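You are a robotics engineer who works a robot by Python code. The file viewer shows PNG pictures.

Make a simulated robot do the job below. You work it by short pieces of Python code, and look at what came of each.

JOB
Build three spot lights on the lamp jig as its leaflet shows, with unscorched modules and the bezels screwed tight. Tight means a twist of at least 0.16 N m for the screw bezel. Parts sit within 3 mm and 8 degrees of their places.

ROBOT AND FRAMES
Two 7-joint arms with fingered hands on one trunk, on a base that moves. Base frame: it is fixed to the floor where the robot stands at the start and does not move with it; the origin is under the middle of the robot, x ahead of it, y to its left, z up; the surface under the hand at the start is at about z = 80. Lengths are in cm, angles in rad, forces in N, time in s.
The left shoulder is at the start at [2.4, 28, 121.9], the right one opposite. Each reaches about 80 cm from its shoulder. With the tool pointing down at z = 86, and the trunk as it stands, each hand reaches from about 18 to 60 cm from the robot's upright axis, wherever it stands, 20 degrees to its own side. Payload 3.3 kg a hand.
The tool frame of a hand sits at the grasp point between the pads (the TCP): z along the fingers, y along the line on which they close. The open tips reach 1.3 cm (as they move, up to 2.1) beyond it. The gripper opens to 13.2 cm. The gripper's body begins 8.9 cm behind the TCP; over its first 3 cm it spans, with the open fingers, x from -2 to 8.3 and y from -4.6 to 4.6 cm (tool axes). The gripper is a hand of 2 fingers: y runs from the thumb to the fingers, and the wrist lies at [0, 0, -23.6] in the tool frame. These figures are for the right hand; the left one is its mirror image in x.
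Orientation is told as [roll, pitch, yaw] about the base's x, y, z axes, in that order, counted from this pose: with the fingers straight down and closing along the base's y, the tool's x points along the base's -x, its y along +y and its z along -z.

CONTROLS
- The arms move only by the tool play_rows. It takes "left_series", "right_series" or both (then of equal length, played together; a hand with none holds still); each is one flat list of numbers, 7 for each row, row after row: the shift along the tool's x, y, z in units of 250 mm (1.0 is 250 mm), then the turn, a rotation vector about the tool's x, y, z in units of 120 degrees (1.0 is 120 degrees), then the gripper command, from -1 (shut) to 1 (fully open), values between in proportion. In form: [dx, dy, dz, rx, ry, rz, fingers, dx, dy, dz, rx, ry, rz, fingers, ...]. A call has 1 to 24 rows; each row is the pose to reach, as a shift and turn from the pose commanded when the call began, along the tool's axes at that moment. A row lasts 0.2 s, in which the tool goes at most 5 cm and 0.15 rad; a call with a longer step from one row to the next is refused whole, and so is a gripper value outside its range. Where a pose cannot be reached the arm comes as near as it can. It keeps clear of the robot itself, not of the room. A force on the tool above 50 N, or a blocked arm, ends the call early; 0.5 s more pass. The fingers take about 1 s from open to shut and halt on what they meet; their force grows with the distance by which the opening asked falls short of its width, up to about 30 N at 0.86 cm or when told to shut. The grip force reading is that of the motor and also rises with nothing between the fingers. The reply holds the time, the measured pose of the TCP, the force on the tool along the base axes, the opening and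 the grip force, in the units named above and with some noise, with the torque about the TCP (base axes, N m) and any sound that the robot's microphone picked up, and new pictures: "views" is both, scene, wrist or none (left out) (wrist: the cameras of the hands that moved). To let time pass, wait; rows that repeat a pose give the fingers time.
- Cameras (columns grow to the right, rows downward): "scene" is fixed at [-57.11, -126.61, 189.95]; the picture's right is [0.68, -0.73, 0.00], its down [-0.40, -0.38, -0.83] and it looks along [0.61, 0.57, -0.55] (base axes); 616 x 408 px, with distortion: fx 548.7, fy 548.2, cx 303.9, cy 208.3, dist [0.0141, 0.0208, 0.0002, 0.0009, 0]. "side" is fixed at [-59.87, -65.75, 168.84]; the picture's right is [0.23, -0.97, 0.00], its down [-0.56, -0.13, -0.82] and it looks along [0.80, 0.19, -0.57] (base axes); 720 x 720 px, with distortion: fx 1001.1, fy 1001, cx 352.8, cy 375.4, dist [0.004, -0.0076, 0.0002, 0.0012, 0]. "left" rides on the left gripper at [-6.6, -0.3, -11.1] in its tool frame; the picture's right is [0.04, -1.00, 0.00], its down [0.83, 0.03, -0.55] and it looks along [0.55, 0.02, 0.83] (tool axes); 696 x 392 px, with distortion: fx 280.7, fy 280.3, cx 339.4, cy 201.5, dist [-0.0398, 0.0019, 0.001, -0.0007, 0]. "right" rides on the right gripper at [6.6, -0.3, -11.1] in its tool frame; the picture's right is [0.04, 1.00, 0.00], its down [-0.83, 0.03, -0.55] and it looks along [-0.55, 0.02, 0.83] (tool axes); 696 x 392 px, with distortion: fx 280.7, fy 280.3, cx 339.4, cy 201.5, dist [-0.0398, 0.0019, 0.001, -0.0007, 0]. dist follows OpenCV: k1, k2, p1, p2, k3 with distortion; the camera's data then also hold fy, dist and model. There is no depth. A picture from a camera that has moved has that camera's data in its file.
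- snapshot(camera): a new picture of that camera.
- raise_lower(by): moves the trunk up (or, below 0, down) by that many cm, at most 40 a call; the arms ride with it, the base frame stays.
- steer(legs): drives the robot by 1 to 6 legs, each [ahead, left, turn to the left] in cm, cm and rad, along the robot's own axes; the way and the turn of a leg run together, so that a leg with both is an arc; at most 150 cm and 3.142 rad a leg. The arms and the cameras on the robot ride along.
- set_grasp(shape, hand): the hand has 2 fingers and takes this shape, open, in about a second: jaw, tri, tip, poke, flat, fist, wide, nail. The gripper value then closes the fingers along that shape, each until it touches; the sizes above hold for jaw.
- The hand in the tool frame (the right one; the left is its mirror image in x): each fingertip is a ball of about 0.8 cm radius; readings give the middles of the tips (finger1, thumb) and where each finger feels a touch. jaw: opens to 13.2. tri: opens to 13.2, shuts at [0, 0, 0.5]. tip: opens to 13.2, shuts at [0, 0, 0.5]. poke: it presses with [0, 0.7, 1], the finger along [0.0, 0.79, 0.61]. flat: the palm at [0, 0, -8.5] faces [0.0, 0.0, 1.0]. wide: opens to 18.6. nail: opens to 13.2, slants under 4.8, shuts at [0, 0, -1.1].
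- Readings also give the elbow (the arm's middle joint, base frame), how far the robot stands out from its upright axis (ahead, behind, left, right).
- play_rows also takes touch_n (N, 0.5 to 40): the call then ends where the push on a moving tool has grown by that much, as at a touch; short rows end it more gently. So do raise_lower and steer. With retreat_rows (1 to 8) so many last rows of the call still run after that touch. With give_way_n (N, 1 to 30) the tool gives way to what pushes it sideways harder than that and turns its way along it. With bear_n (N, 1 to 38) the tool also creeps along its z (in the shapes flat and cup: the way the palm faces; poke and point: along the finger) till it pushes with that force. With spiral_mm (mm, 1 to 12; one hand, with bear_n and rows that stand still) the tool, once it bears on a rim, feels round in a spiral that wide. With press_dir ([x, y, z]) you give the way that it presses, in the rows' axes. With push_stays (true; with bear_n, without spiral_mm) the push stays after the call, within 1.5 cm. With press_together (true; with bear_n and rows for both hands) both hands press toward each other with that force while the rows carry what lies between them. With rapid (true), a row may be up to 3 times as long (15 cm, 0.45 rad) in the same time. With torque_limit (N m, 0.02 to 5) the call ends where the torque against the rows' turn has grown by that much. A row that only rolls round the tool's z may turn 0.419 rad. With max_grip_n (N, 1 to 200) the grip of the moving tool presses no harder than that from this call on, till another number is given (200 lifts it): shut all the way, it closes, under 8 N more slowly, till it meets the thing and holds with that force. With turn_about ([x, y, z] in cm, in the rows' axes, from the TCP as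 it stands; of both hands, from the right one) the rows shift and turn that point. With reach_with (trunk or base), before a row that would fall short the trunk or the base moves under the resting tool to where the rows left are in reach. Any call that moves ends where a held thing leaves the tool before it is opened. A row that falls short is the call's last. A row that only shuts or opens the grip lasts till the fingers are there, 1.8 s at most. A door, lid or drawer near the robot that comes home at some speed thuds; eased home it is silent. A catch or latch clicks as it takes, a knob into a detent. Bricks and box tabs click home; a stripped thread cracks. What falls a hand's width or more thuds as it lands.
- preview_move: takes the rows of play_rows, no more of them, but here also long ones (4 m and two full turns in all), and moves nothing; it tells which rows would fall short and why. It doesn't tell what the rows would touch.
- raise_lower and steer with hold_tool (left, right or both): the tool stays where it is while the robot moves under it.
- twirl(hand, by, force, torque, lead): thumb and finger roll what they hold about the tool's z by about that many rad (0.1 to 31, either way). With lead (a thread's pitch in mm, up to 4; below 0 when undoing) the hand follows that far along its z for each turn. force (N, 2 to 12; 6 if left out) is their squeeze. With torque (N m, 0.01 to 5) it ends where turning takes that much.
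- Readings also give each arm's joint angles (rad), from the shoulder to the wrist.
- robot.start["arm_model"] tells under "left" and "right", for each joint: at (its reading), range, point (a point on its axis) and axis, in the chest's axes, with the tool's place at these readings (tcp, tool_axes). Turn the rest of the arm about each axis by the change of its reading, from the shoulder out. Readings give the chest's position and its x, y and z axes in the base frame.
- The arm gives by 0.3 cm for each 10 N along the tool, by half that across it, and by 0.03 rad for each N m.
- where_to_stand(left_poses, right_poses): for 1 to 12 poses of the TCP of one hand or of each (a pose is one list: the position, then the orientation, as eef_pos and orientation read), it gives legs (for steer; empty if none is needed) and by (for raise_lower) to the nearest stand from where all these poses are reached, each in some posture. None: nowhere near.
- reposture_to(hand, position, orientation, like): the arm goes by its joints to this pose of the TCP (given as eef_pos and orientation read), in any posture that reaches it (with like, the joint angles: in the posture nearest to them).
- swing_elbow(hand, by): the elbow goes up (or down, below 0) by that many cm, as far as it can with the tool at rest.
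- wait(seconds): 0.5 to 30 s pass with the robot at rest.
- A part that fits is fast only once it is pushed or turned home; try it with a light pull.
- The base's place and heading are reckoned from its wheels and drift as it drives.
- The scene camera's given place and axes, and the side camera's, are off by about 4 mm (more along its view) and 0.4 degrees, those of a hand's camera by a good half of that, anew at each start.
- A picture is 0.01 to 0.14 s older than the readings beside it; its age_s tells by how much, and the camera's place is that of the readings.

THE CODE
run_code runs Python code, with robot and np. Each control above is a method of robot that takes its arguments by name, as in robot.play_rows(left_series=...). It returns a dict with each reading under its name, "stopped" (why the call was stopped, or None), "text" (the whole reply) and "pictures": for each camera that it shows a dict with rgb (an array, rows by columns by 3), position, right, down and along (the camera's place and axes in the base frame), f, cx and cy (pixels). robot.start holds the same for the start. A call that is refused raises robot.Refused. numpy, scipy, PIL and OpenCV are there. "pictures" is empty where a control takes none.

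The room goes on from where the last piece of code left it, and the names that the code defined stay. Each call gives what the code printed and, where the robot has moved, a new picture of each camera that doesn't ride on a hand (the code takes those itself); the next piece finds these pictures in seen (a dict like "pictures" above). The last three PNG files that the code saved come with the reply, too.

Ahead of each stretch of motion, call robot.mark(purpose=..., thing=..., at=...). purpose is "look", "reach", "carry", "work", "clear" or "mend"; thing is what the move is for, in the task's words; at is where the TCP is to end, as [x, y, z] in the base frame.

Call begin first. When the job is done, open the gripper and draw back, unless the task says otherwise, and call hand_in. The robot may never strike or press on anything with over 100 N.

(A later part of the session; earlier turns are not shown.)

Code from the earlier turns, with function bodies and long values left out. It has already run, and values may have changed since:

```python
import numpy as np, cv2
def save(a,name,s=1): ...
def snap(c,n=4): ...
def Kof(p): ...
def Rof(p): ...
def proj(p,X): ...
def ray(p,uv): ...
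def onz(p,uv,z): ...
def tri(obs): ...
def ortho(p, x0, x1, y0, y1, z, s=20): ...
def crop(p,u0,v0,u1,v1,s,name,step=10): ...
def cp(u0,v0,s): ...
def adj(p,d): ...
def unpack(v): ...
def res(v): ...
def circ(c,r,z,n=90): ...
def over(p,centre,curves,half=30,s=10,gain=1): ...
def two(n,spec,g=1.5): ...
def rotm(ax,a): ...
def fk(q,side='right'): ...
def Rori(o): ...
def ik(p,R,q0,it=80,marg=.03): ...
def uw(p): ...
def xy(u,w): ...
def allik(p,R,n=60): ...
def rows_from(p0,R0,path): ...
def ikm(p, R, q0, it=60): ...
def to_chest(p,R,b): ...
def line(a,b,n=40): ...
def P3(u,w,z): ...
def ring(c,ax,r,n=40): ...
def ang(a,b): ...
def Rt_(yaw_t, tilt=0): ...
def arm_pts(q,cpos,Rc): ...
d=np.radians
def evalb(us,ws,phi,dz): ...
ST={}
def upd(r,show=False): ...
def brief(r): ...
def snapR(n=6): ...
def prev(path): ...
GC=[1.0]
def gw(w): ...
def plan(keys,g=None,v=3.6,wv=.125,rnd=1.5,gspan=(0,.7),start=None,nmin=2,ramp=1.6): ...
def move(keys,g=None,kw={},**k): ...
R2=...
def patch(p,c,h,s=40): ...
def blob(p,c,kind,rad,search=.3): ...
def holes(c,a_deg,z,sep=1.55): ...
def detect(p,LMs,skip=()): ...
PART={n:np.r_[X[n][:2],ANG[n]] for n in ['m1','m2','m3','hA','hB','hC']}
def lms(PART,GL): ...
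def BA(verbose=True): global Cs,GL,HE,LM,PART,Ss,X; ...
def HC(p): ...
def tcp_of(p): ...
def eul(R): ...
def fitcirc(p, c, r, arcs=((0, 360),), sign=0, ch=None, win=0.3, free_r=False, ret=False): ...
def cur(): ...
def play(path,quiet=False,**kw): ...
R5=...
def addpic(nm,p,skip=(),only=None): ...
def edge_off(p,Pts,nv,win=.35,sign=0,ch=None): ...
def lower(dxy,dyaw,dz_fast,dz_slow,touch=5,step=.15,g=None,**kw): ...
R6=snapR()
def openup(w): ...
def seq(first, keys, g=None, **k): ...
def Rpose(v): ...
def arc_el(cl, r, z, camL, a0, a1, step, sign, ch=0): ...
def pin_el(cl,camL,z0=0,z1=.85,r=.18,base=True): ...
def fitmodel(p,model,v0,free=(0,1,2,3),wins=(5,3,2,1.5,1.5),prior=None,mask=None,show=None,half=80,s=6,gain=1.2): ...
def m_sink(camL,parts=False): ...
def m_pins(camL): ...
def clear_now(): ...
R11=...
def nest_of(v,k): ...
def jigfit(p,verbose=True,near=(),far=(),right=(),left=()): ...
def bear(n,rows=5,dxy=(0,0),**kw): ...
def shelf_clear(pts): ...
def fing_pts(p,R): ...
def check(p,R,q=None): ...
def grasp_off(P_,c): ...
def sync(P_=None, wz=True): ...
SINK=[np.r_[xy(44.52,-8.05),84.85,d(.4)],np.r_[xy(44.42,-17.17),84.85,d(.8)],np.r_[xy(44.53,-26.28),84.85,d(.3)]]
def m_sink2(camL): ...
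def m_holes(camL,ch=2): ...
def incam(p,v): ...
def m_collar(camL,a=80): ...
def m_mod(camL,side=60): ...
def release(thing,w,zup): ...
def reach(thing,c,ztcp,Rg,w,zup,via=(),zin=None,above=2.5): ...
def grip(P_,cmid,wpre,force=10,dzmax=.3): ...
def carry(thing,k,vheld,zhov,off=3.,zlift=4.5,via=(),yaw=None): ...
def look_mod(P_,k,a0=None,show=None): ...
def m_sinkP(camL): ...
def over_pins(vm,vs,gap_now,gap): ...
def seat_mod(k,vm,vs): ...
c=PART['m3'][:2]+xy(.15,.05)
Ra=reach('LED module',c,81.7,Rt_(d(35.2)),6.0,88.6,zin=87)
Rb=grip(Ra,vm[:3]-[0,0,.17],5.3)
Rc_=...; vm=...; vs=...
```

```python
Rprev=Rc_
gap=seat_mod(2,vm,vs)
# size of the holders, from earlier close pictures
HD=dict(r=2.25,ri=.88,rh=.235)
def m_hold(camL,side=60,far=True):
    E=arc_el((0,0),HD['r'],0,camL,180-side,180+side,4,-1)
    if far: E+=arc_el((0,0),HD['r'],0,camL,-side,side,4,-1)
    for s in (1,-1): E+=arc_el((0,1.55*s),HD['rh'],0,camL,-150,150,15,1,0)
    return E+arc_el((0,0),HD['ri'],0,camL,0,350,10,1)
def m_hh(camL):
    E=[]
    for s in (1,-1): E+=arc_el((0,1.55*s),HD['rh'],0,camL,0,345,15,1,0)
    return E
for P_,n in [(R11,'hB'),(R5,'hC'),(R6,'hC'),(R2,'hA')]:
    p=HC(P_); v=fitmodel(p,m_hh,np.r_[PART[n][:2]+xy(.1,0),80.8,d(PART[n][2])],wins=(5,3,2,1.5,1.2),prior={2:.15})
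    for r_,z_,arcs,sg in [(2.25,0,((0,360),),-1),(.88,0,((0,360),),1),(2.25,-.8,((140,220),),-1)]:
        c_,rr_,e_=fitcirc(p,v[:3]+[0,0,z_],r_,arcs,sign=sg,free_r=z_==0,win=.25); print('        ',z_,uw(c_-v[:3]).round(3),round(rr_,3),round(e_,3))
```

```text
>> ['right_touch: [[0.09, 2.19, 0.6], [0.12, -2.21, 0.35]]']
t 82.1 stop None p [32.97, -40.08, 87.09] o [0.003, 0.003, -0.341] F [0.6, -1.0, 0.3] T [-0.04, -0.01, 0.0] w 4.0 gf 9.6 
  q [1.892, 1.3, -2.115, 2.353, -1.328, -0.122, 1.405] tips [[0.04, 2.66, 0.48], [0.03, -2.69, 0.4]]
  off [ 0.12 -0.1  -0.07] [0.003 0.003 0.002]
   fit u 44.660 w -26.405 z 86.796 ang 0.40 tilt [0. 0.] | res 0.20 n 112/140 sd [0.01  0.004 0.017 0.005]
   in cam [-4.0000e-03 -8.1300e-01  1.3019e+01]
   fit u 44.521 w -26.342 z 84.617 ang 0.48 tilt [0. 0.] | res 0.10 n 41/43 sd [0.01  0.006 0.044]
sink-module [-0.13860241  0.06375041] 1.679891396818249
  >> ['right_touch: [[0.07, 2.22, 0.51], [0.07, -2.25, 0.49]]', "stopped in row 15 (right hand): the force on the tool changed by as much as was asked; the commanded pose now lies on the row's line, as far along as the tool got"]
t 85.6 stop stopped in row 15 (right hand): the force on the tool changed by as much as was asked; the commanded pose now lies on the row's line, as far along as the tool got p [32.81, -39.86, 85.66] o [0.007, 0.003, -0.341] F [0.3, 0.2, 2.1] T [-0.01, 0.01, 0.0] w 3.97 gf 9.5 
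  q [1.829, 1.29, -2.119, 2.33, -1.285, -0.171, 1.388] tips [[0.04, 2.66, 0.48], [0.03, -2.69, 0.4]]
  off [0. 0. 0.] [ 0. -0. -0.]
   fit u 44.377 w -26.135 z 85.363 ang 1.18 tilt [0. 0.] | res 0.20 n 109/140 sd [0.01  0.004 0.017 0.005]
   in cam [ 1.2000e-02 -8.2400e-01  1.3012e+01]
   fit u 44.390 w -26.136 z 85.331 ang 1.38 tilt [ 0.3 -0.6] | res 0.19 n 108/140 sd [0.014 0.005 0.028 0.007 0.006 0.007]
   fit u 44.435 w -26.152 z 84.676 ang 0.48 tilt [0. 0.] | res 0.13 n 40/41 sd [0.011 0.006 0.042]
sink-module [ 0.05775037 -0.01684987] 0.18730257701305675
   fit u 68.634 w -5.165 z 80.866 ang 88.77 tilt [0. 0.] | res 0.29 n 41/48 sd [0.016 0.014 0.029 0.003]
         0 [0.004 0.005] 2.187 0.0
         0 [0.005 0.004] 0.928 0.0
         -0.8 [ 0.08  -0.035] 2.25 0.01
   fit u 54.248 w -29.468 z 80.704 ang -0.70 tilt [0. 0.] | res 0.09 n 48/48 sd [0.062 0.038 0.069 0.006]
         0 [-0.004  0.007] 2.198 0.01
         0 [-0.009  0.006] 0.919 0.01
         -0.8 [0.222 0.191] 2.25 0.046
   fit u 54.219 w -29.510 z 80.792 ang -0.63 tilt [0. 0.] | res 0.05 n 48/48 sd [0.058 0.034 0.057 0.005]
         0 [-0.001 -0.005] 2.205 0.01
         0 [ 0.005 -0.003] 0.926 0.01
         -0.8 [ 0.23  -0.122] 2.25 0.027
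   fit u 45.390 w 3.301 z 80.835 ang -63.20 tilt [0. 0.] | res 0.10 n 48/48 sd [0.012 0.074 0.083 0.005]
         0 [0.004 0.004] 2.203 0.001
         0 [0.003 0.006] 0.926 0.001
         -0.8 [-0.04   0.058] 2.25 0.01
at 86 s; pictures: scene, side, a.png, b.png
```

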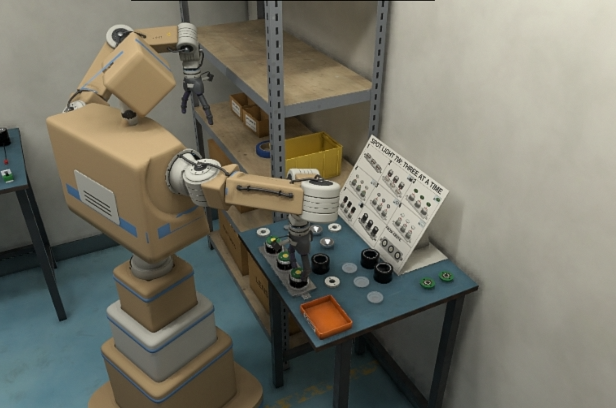

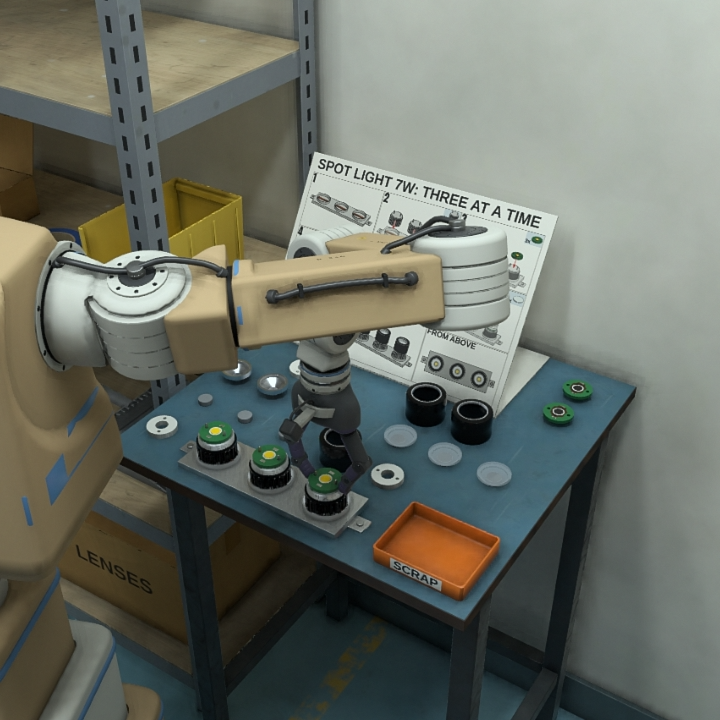

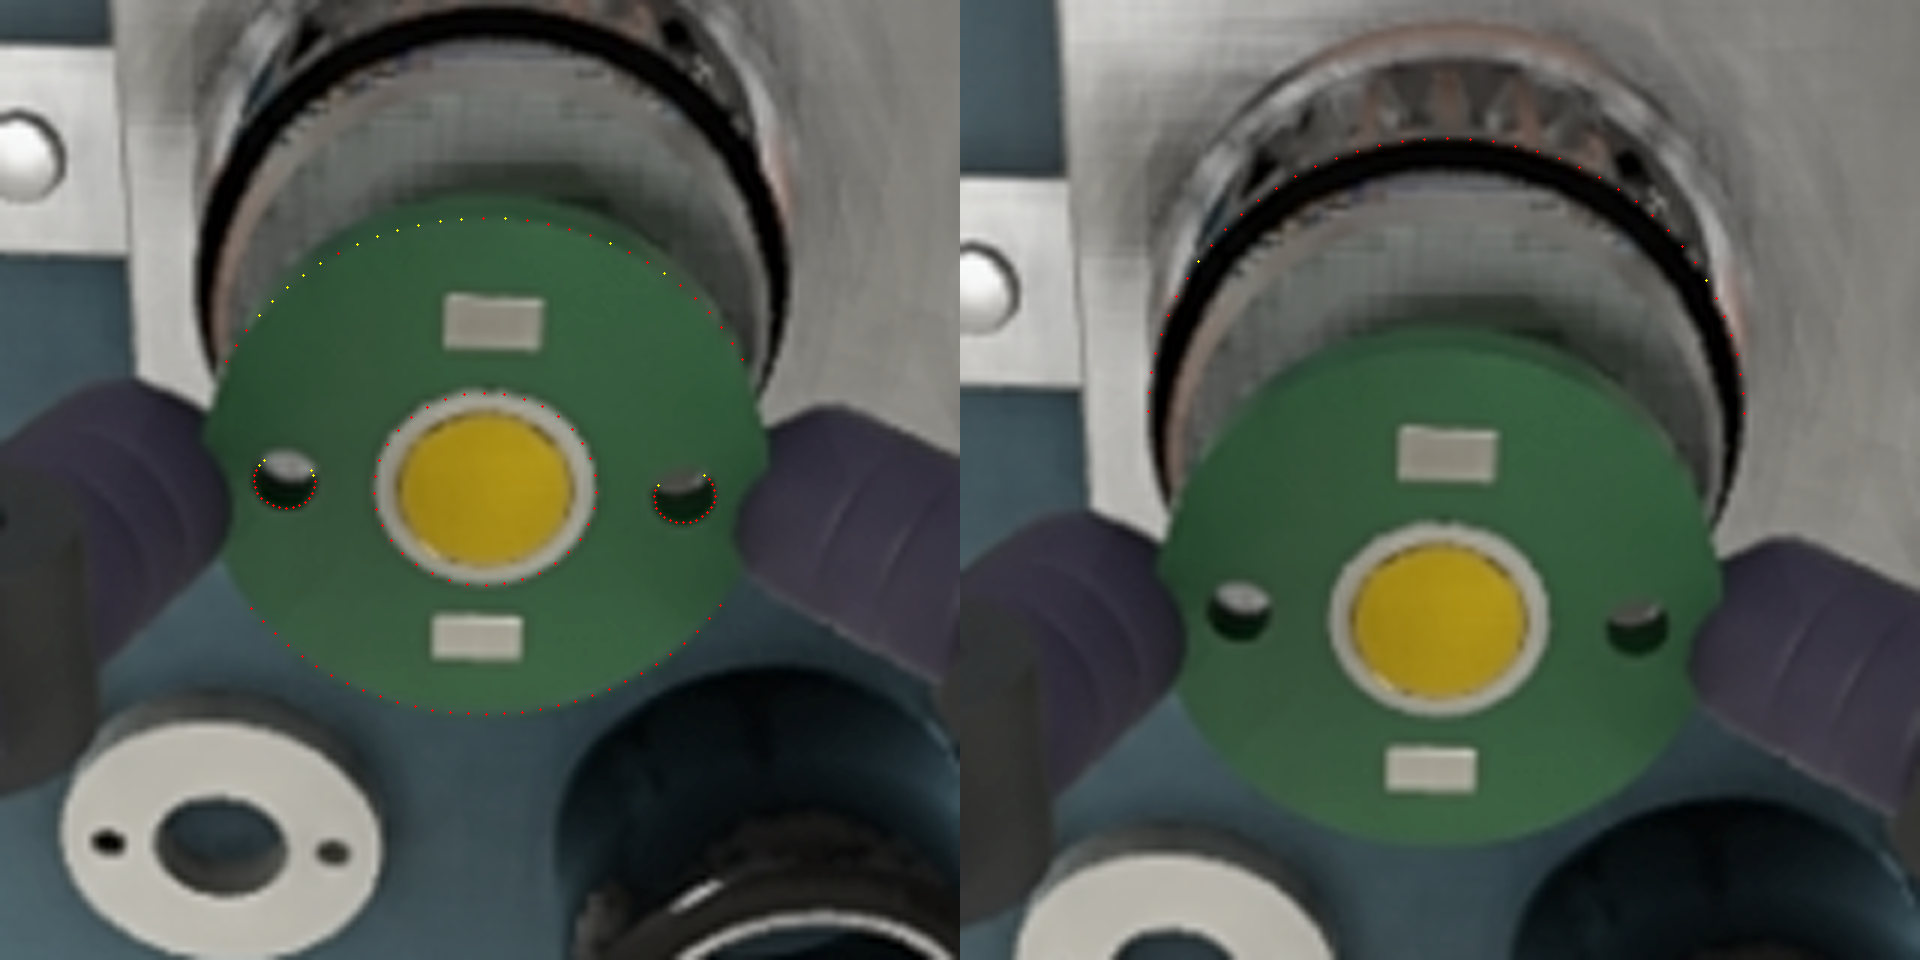

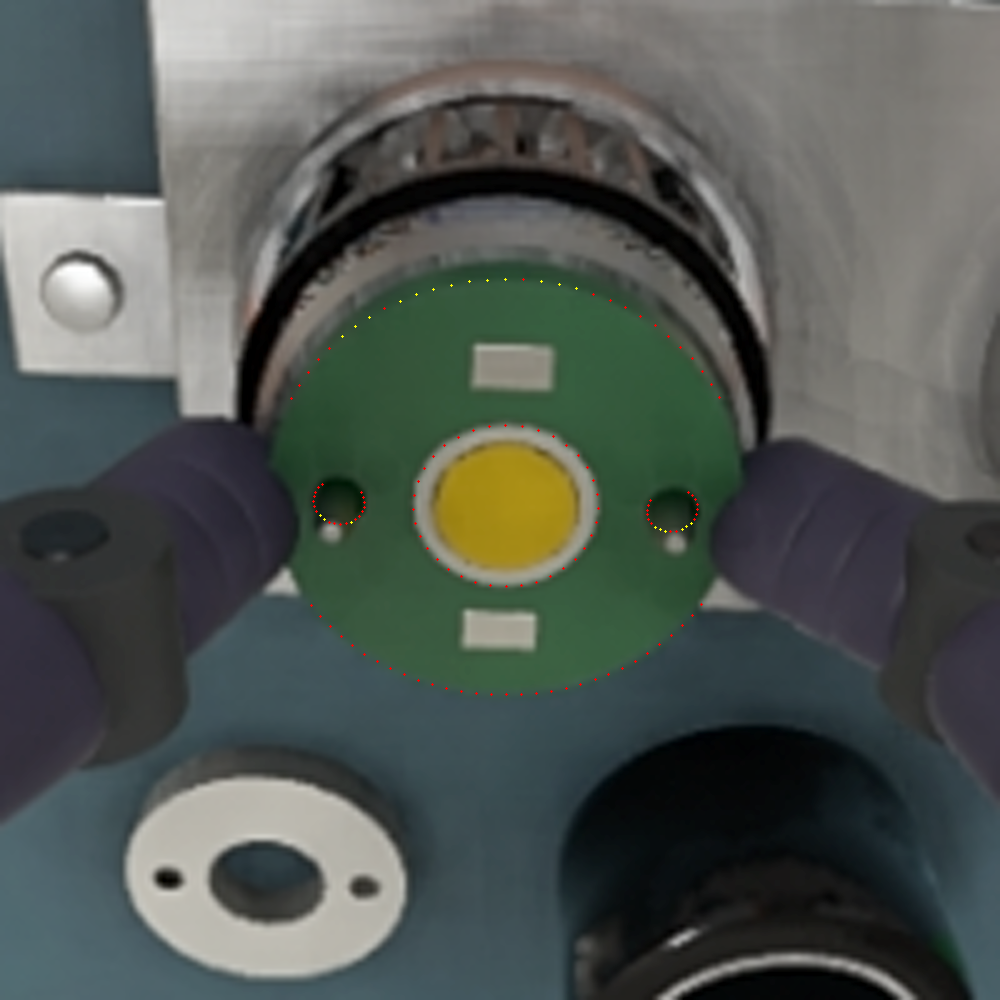

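```python
HD.update(r=2.2,ri=.925)
release('LED module',5.9,88.5)
c=xy(54.22,-29.5)
Ra=reach('holder',c,81.85,Rt_(d(45)),5.8,88.3,zin=87.5); sh=[]
vh=fitmodel(HC(Ra),m_hold,np.r_[c,80.8,d(-.6)],wins=(7,5,3,2,1.5),show=sh); save(Ra['rgb'],'a.png',2); save(sh[0],'b.png')
print(grasp_off(Ra,vh[:3]))
```

```text
>> ['right_mean force: [0.22, 0.33, 0.84]']
t 86.6 stop None p [32.81, -40.05, 85.49] o [0.005, 0.004, -0.341] F [0.8, -0.9, -0.7] T [0.02, -0.03, 0.0] w 5.94 gf 0.1 
  q [1.826, 1.288, -2.121, 2.33, -1.283, -0.175, 1.388] tips [[-0.04, 3.82, 0.48], [0.01, -3.78, 0.37]]
  off [ 0.   -0.19 -0.17] [-0.002  0.001 -0.   ]
t 89.1 stop None p [40.63, -46.38, 82.06] o [-0.004, 0.004, 0.437] F [-0.5, 0.2, 0.7] T [-0.01, 0.0, 0.02] w 5.84 gf 0.0 
  q [1.763, 1.197, -2.175, 1.819, -1.126, -0.051, 0.204] tips [[0.0, 3.64, 0.45], [0.01, -3.78, 0.37]]
  off [-0.16 -0.06  0.21] [-0.004  0.004  0.002]
clear 32.7
   fit u 54.175 w -29.324 z 80.891 ang -0.71 tilt [0. 0.] | res 0.10 n 140/140 sd [0.007 0.005 0.015 0.004]
[-0.14041842 -0.02488643  0.76181983]
at 89 s; pictures: scene, side, a.png, b.png
```

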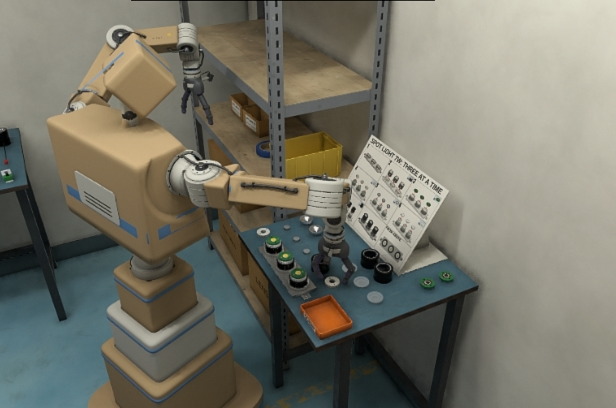

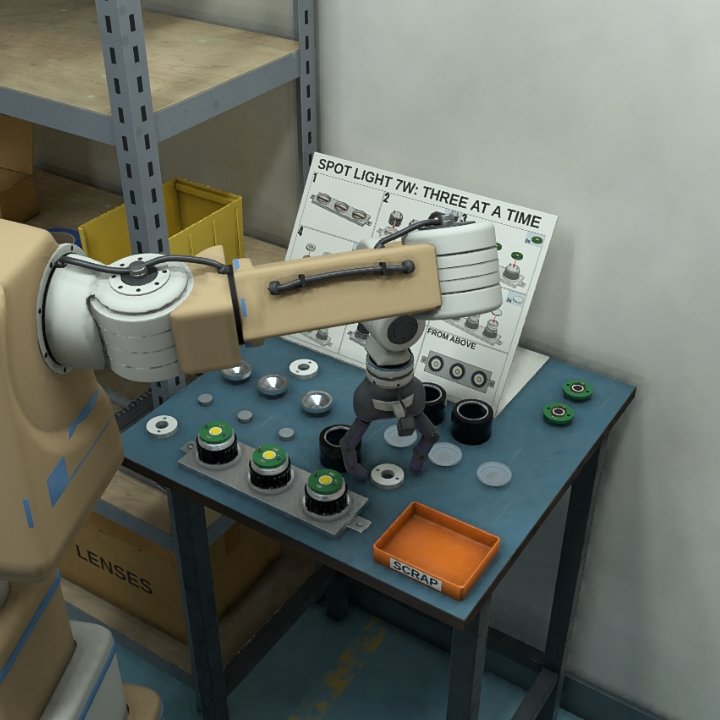

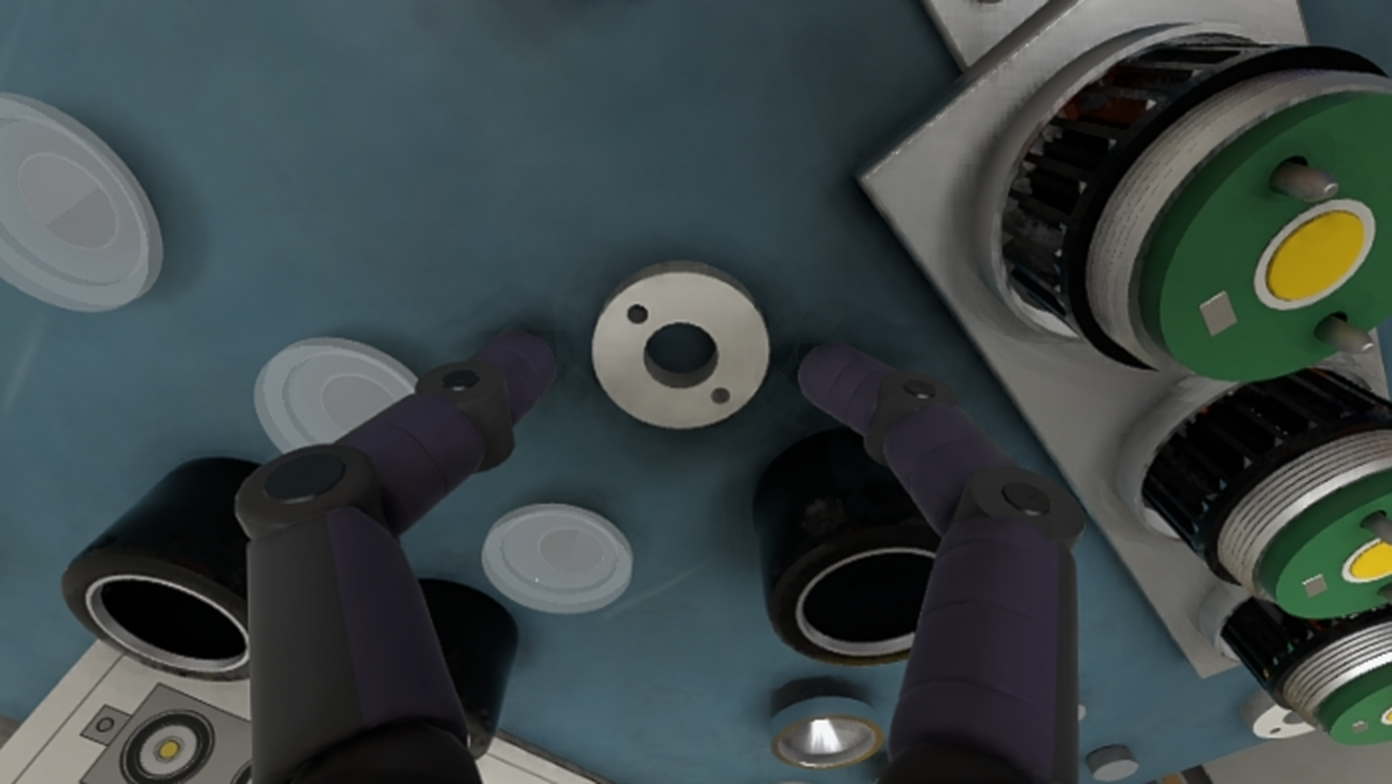

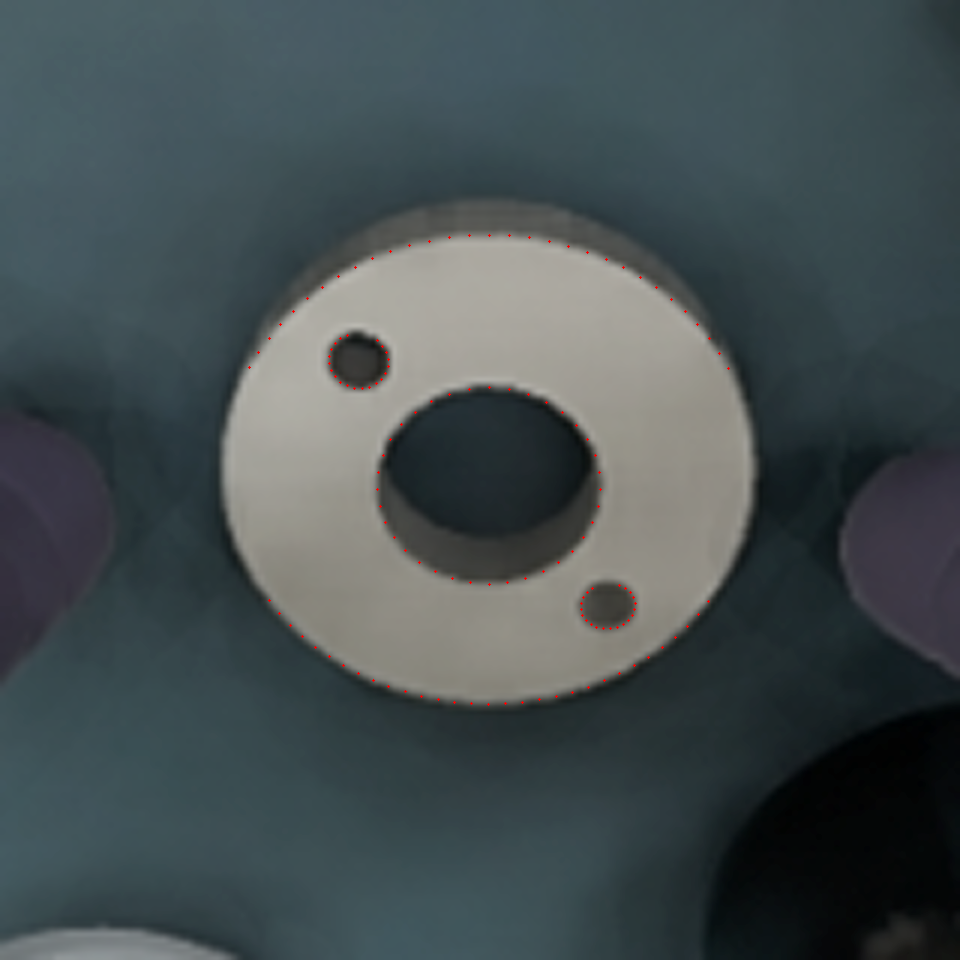

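```python
def look_hold(P_,a0,show=None,free=(0,1,2,3),zt=.62):
    p=HC(P_); tp,tR=tcp_of(P_)
    v=fitmodel(p,m_hold,np.r_[tp+tR[:,2]*zt,a0],wins=(7,5,3,2,1.5)); v6=fitmodel(p,m_hold,v,free=range(6),show=show); print('   in tool',(tR.T@(v6[:3]-tp)).round(2)); return v,v6
def grip_flat(P_,vh,force=10):
    off=grasp_off(P_,vh[:3]); tp,tR=tcp_of(P_); dl=tR@off; print('offset',off.round(2)); assert np.linalg.norm(dl[:2])<.6
    dz=-dl[2]-.15
    r=lower(dl,0,max(.05,dz-.35),.65,touch=2.5,step=.13,g=gw(5.4))
    p0,Rg=cur(); r=play([(p0+[0,0,.02],Rg,-1)],max_grip_n=force); P2=snapR(); sync(P2); return P2
Rb=grip_flat(Ra,vh); sh=[]
vh,vh6=look_hold(Rb,vh[3],sh); save(sh[0],'b.png')
```

```text
offset [-0.14 -0.02  0.76]
  >> ['right_touch: [[-0.05, 3.45, 1.54], -]', "stopped in row 6 (right hand): the force on the tool changed by as much as was asked; the commanded pose now lies on the row's line, as far along as the tool got"]
t 90.8 stop stopped in row 6 (right hand): the force on the tool changed by as much as was asked; the commanded pose now lies on the row's line, as far along as the tool got p [41.04, -46.28, 81.56] o [-0.004, 0.004, 0.437] F [-0.5, -0.5, 1.0] T [0.04, 0.02, 0.01] w 5.29 gf 0.0 
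  q [1.688, 1.19, -2.108, 1.787, -1.126, -0.063, 0.187] tips [[-0.05, 3.42, 0.48], [-0.04, -3.48, 0.56]]
  off [0. 0. 0.] [ 0. -0.  0.]
  >> ['right_touch: [[0.11, 2.24, 0.67], [0.12, -2.23, 0.64]]']
t 92.3 stop None p [41.06, -46.28, 81.58] o [-0.006, 0.002, 0.433] F [-0.2, 0.7, 1.7] T [-0.04, 0.01, 0.01] w 3.75 gf 5.0 
  q [1.689, 1.19, -2.108, 1.789, -1.126, -0.066, 0.188] tips [[-0.05, 2.84, 0.45], [-0.06, -2.71, 0.51]]
  off [0.02 0.   0.  ] [-0.002 -0.002 -0.004]
   fit u 54.164 w -29.436 z 80.706 ang -0.78 tilt [0. 0.] | res 0.11 n 138/140 sd [0.007 0.004 0.014 0.004]
   fit u 54.146 w -29.455 z 80.761 ang -0.96 tilt [-0.6  0.5] | res 0.11 n 139/140 sd [0.015 0.008 0.034 0.004 0.006 0.007]
   in tool [ 0.22 -0.03  0.68]
at 92 s; pictures: scene, side, b.png
```

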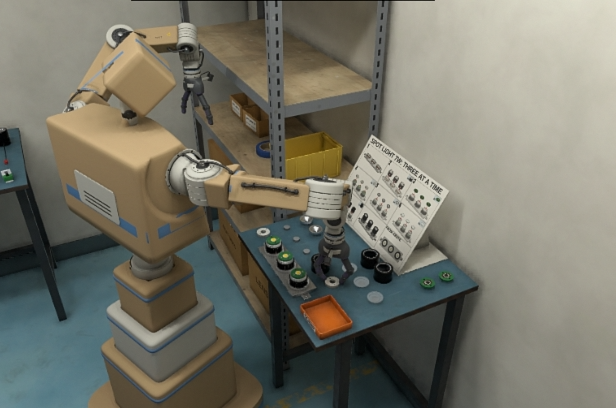

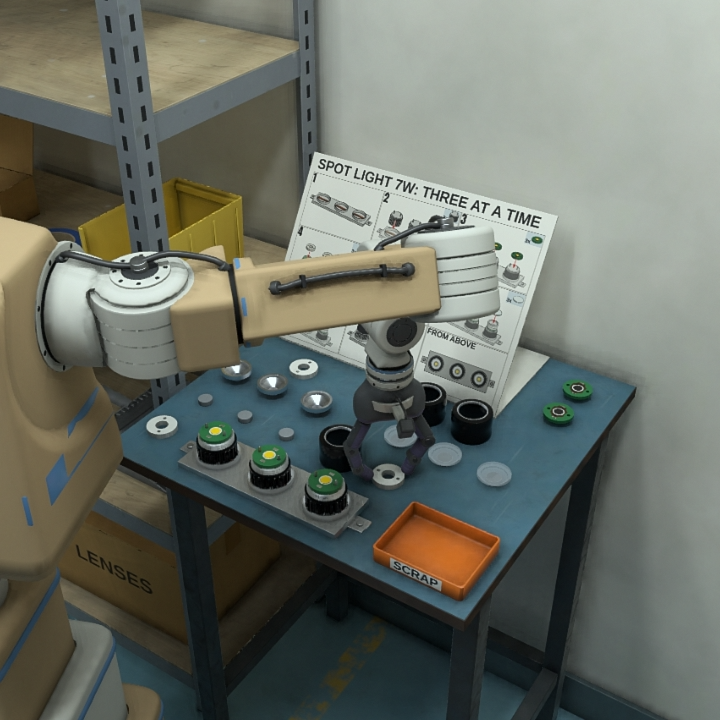

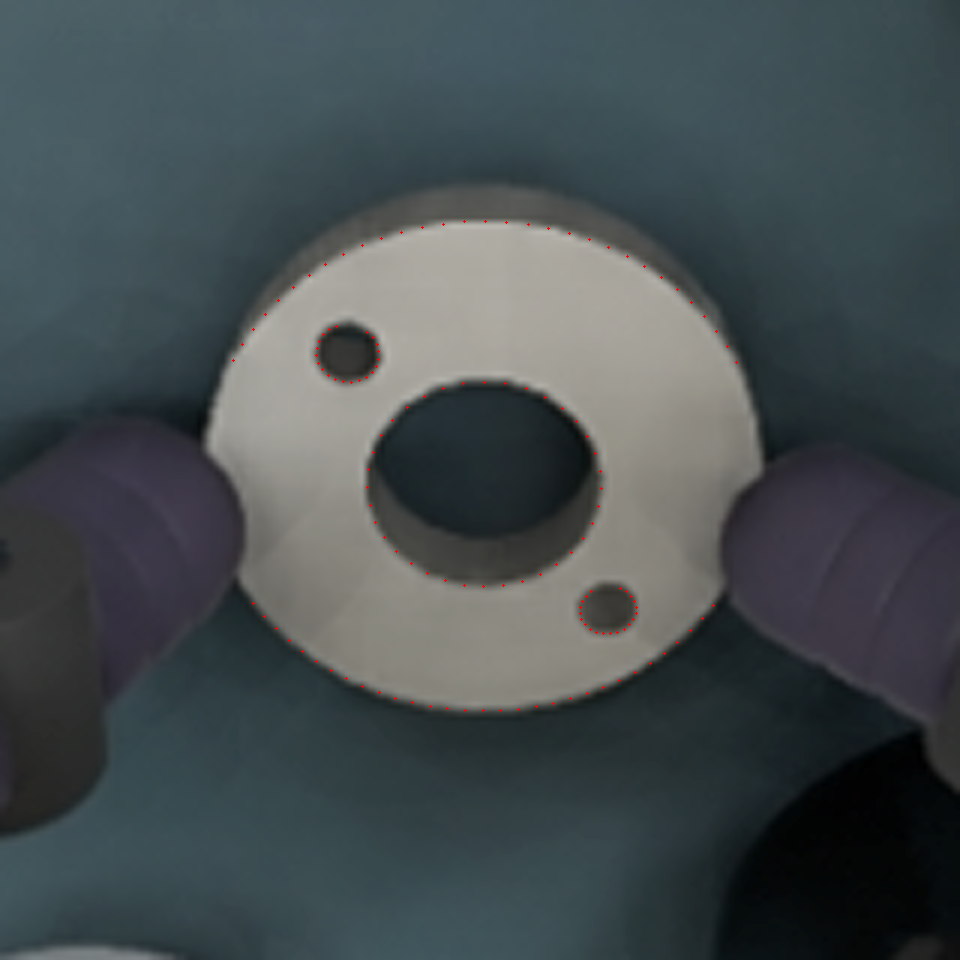

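```python
def carry(thing,k,vheld,zhov,off=3.,zlift=4.5,via=(),yaw=None,soft=False):
    p0,Rg=cur(); dyaw=SINK[k][3]-vheld[3] if yaw is None else yaw; Rp=rotm([0,0,1],dyaw)@Rg
    fw=-Rp[:,0].copy(); fw[2]=0; fw/=np.linalg.norm(fw)
    robot.mark(purpose='carry',thing=thing,at=[float(SINK[k][0]),float(SINK[k][1]),zhov-1.7])
    tg=np.r_[SINK[k][:2],zhov]+fw*off
    back=np.r_[(via[-1][0] if via else p0)[:2]-tg[:2],0]; back/=np.linalg.norm(back)
    keys=[(p0+[0,0,zlift],Rg)]+list(via)+[(tg+back*2.5+[0,0,.4],Rp),(tg,Rp)]
    path=plan(keys,rnd=1.,v=3.,ramp=3. if soft else 1.6)
    t=prev(path)
    if not t.startswith('every'): raise Exception(t)
    r=play(path); return snapR()
def m_led(camL):
    return arc_el((0,0),.855,.55,camL,0,350,10,-1,1)+arc_el((0,0),2.2,0,camL,115,245,5,-1,2)
Rc_=carry('holder',2,vh,88.5,zlift=5.8,soft=True); sh=[]
vh,vh6=look_hold(Rc_,SINK[2][3],sh); p=HC(Rc_)
vc=fitmodel(p,m_collar,SINK[2],free=(0,1,2),wins=(6,4,3,2,1.5),prior={2:.1})
vl=fitmodel(p,m_led,vc,free=(0,1,2),wins=(4,3,2,1.5),prior={2:.1})
cv=[np.array([pp+[0,0,z] for z in (.5,.8,1.15)]) for pp in holes(vc,np.degrees(SINK[2][3]),vc[2])]
sh.append(over(p,vc[:3],cv,80,6,1.2)); save(np.hstack(sh),'b.png'); save(Rc_['rgb'],'a.png',2)
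```

```text
>> ['stopped in row 4 (right hand): the held thing left the tool; the commanded pose is now the measured one']
t 93.5 stop stopped in row 4 (right hand): the held thing left the tool; the commanded pose is now the measured one p [40.98, -46.35, 83.66] o [-0.004, 0.004, 0.433] F [-0.7, -0.4, -0.8] T [-0.02, -0.04, 0.0] w 1.84 gf 0.1 
  q [1.737, 1.218, -2.068, 1.827, -1.21, -0.047, 0.202] tips [[0.01, 1.68, 0.52], [0.01, -1.7, 0.38]]
  off [0. 0. 0.] [-0. -0.  0.]
   fit u 54.348 w -29.210 z 82.742 ang -14.06 tilt [0. 0.] | res 0.49 n 14/140 sd [0.034 0.015 0.077 0.007]
   fit u 54.374 w -29.174 z 82.708 ang -13.49 tilt [ -2.4 -24.2] | res 0.21 n 12/140 sd [0.114 0.045 0.237 0.009 0.056 0.06 ]
   in tool [-0.13 -0.01  0.93]
   fit u 44.497 w -26.009 z 84.725 ang 0.48 tilt [0. 0.] | res 0.10 n 48/51 sd [0.004 0.009 0.014]
   fit u 44.393 w -25.953 z 84.619 ang 0.48 tilt [0. 0.] | res 0.10 n 44/63 sd [0.006 0.02  0.021]
at 94 s; pictures: scene, side, b.png, a.png
```

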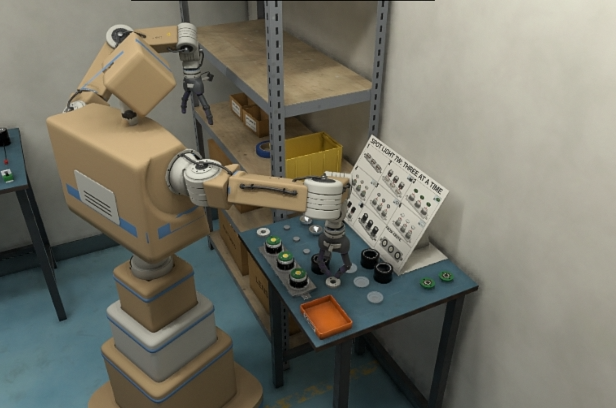

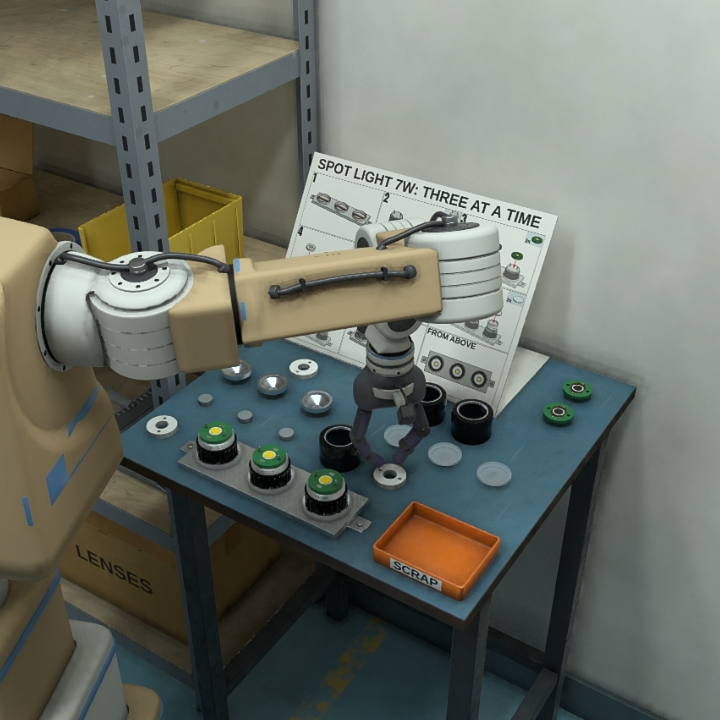

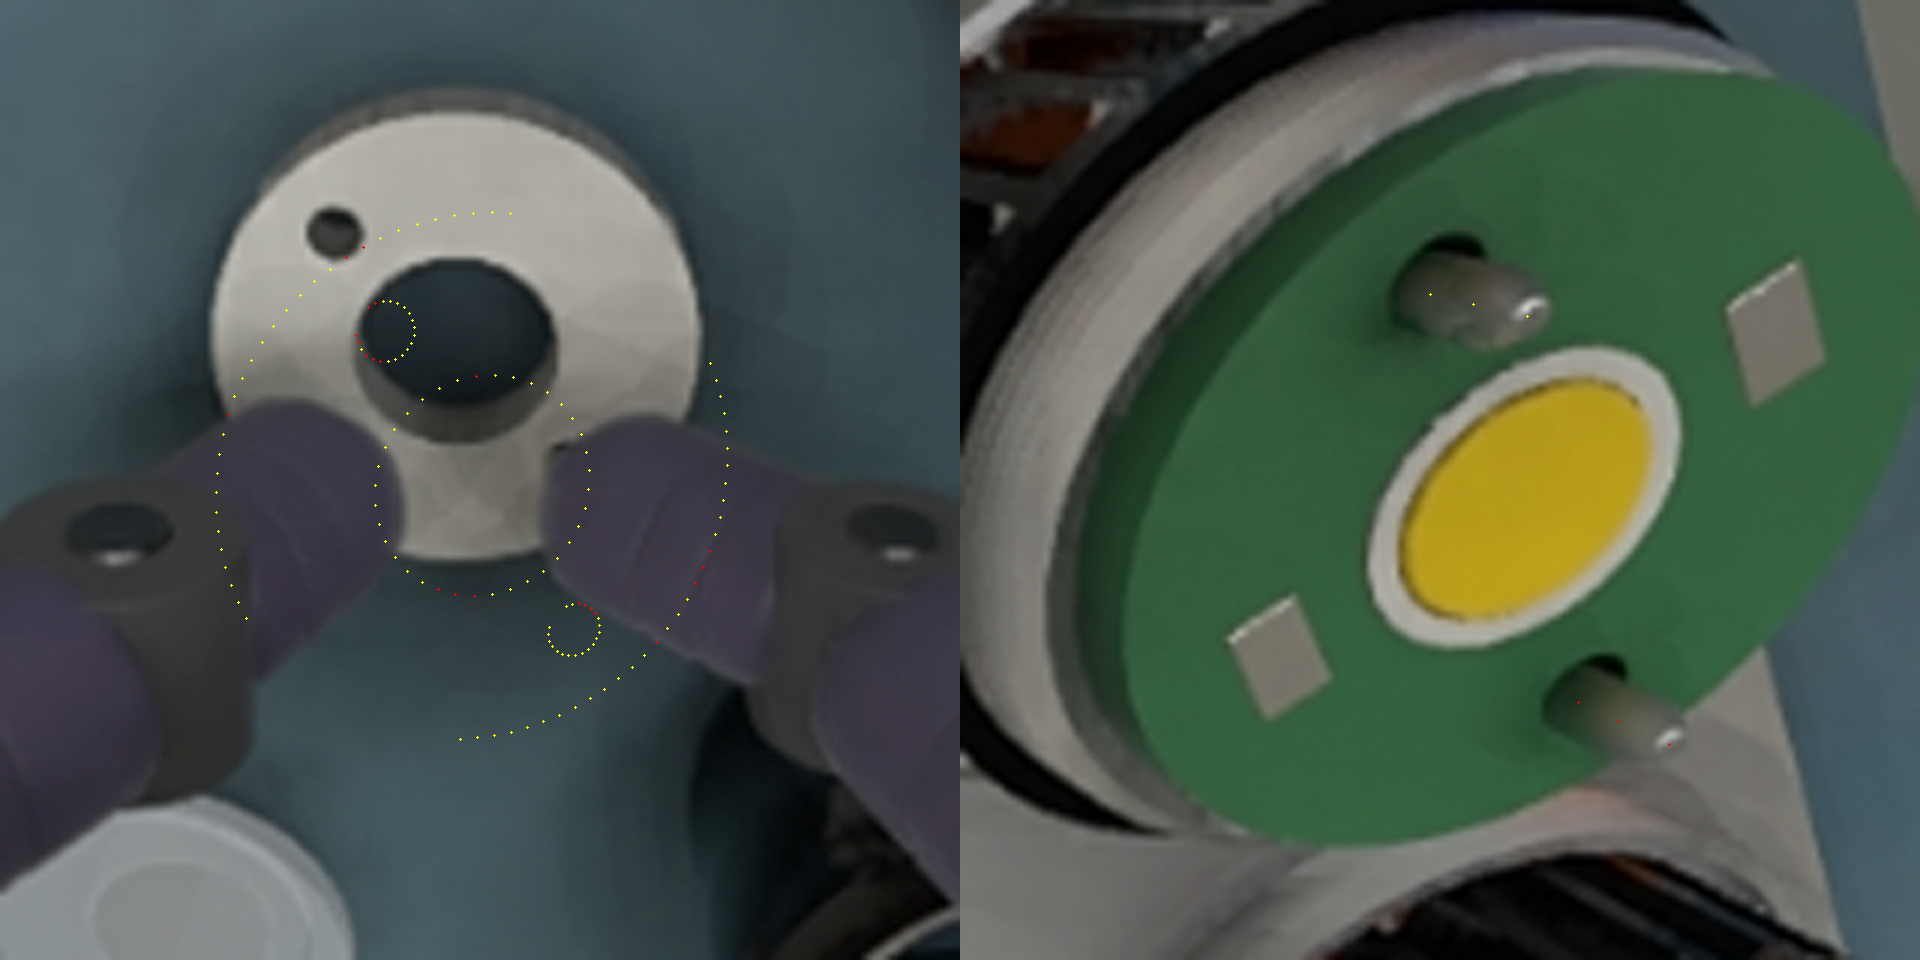

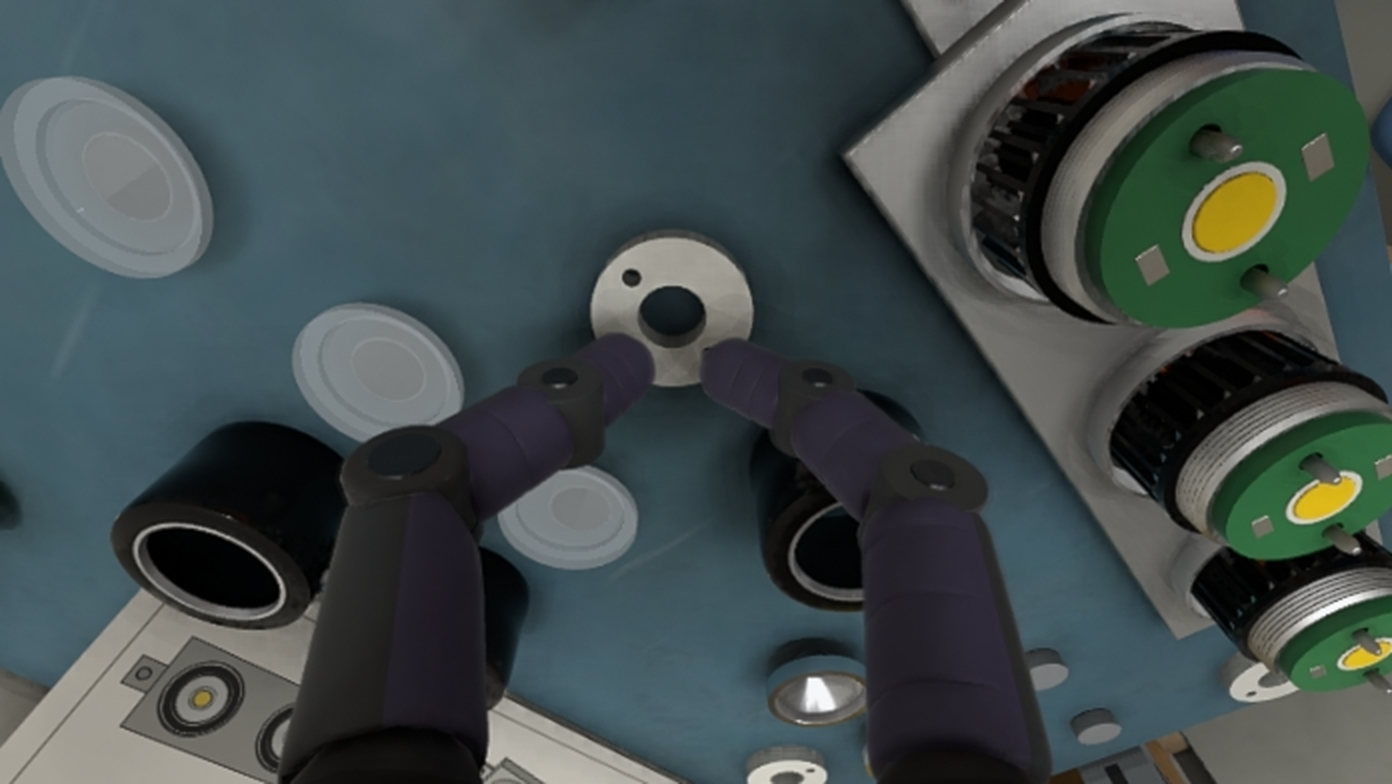

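```python
p=HC(Rc_); vh=fitmodel(p,m_hold,np.r_[xy(54.3,-29.6),80.8,0],wins=(9,6,4,3,2,1.5)); print(vh)
p0,Rg=cur(); Rg=Rt_(d(45))
robot.mark(purpose='mend',thing='holder',at=[float(vh[0]),float(vh[1]),81.5])
r=play(plan([(np.r_[p0[:2],87.],Rg)],gw(6.),v=2.5))
r=upd(robot.set_grasp(shape='nail',hand='right'),True); GC[0]=1.
sync()
r=play(plan([(np.r_[vh[:2],86.],Rg)],gw(5.4),nmin=3,gspan=(0,.4)))
Ra=snapR(); save(Ra['rgb'],'a.png',2)
```

```text
fit u 54.376 w -29.550 z 80.734 ang -0.11 tilt [0. 0.] | res 0.10 n 105/140 sd [0.009 0.005 0.024 0.005]
[ 4.09236962e+01 -4.64244503e+01  8.07343866e+01 -1.95941734e-03
  0.00000000e+00  0.00000000e+00]
t 95.0 stop None p [41.05, -46.25, 87.23] o [0.0, -0.007, 0.437] F [-0.4, 0.2, 1.0] T [0.0, -0.01, -0.01] w 5.81 gf 0.1 
  q [1.824, 1.253, -2.019, 1.874, -1.323, -0.003, 0.218] tips [[0.03, 3.63, 0.63], [-0.03, -3.85, 0.5]]
  off [0.07 0.1  0.23] [ 0.    -0.007  0.002]
clock: 95.9
left_eef_pos: [51.01, 28.58, 108.59]
left_orientation: [0.0, 0.001, 0.049]
left_force: [0.1, -0.5, -0.1]
left_torque: [-0.02, -0.01, 0.02]
left_grip_width: 13.2
left_grasp_force: 0.1
left_shape: jaw
left_fingertips: [[-0.04, 7.47, 0.54], [-0.03, -7.5, 0.52]]
left_joint angles: [2.267, 0.358, -2.162, 1.279, -1.473, 0.684, -2.377]
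left_elbow: [30.31, 35.68, 137.77]
right_eef_pos: [40.87, -46.34, 87.01]
right_orientation: [-0.001, -0.006, 0.436]
right_force: [0.4, -0.5, 0.1]
right_torque: [-0.05, -0.05, 0.0]
right_grip_width: 12.65
right_grasp_force: 0.0
right_shape: nail
right_fingertips: [[-0.03, 7.28, 0.63], [0.02, -7.41, 0.51]]
right_joint angles: [1.822, 1.251, -2.021, 1.874, -1.323, -0.005, 0.22]
right_elbow: [23.71, -55.86, 122.59]
trunk travel left (down, up): [-49.4, 26.7]
robot x, y, heading: [6.77, -1.55, 0.048]
stands out: [54.6, 30.0, 43.5, 61.8]
chest position: [7.71, -1.66, 121.29]
chest axes: [[0.9985, 0.0484, -0.0246], [-0.0484, 0.9988, 0.0012], [0.0247, 0.0, 0.9997]]
t 96.9 stop None p [40.99, -46.18, 85.92] o [-0.001, -0.006, 0.436] F [0.4, 0.1, 0.7] T [0.03, -0.01, 0.02] w 8.36 gf 0.0 
  q [1.792, 1.246, -2.028, 1.862, -1.29, -0.019, 0.211] tips [[0.03, 4.46, 0.42], [0.03, -5.31, 0.56]]
  off [ 0.07  0.24 -0.08] [-0.001 -0.006  0.001]
at 97 s; pictures: scene, side, a.png
```

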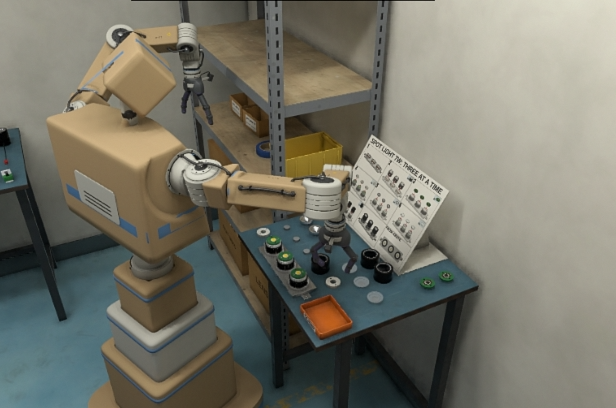

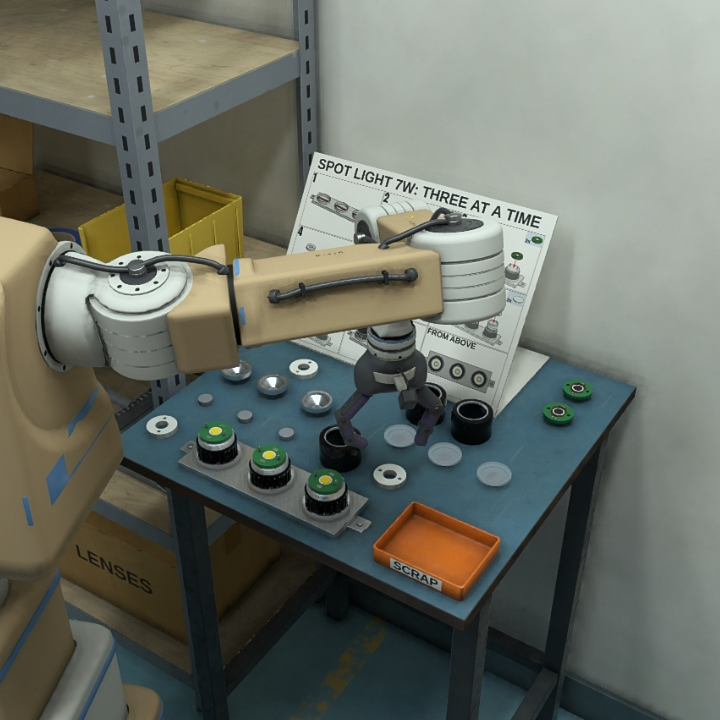

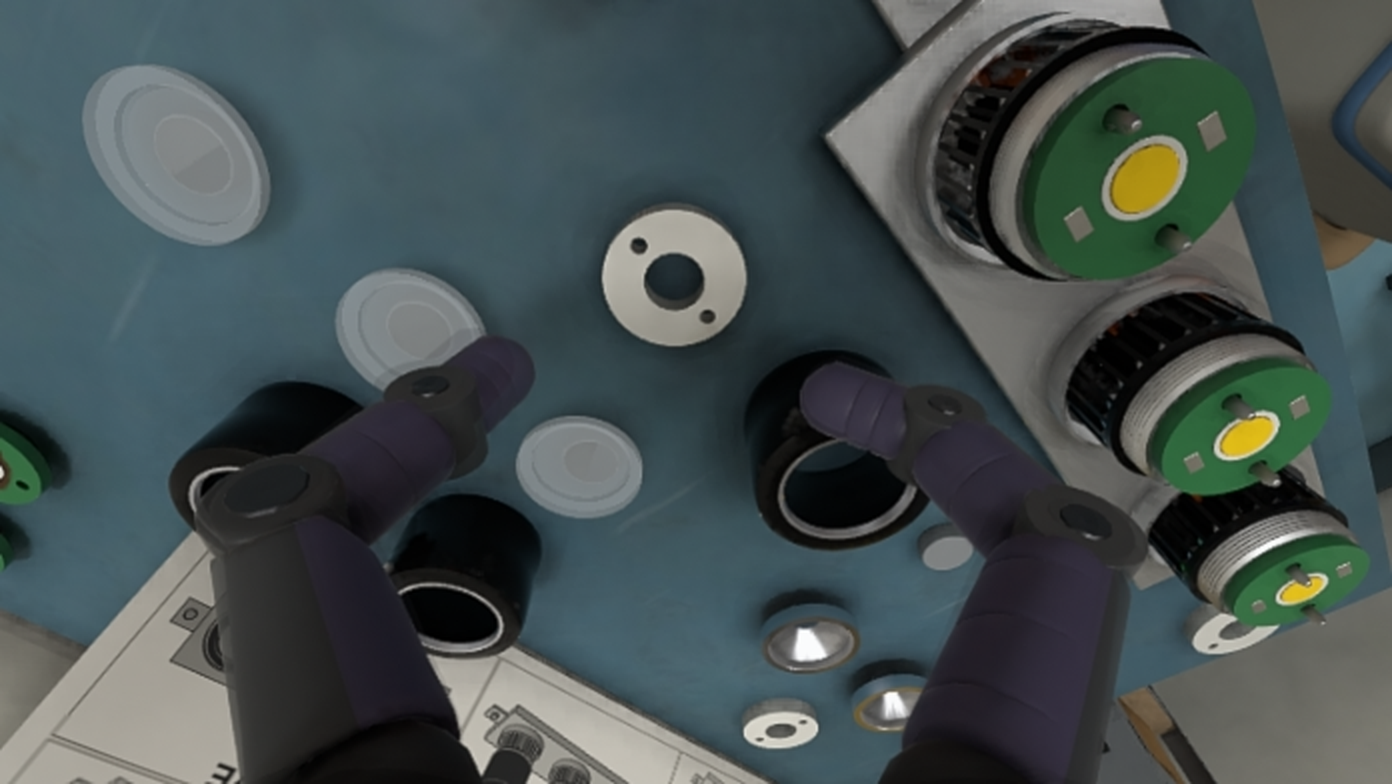

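```python
r=play(plan([(np.r_[vh[:2]+[-.03,-.1],83.],Rg)],gw(5.4),nmin=4,v=1.5))
Ra=snapR(); save(Ra['rgb'],'a.png',2)
S_=snap('side',4); crop(S_,330,380,450,500,8,'b.png',0)
vh=fitmodel(HC(Ra),m_hold,np.r_[vh[:2],80.8,0],wins=(7,5,3,2,1.5)); print(grasp_off(Ra,vh[:3]))
```

```text
t 98.7 stop None p [40.88, -46.4, 83.07] o [-0.001, -0.006, 0.436] F [-0.4, 0.1, -0.6] T [-0.01, -0.02, 0.02] w 5.46 gf 0.0 
  q [1.7, 1.227, -2.047, 1.815, -1.192, -0.058, 0.182] tips [[0.05, 3.55, -0.68], [-0.06, -3.52, -0.72]]
  off [-0.01  0.12  0.07] [-0.001 -0.006  0.001]
   fit u 54.242 w -29.587 z 80.679 ang -0.34 tilt [0. 0.] | res 0.10 n 140/140 sd [0.007 0.005 0.017 0.004]
[ 0.11761054 -0.05969716  1.82153728]
at 99 s; pictures: scene, side, a.png, b.png
```

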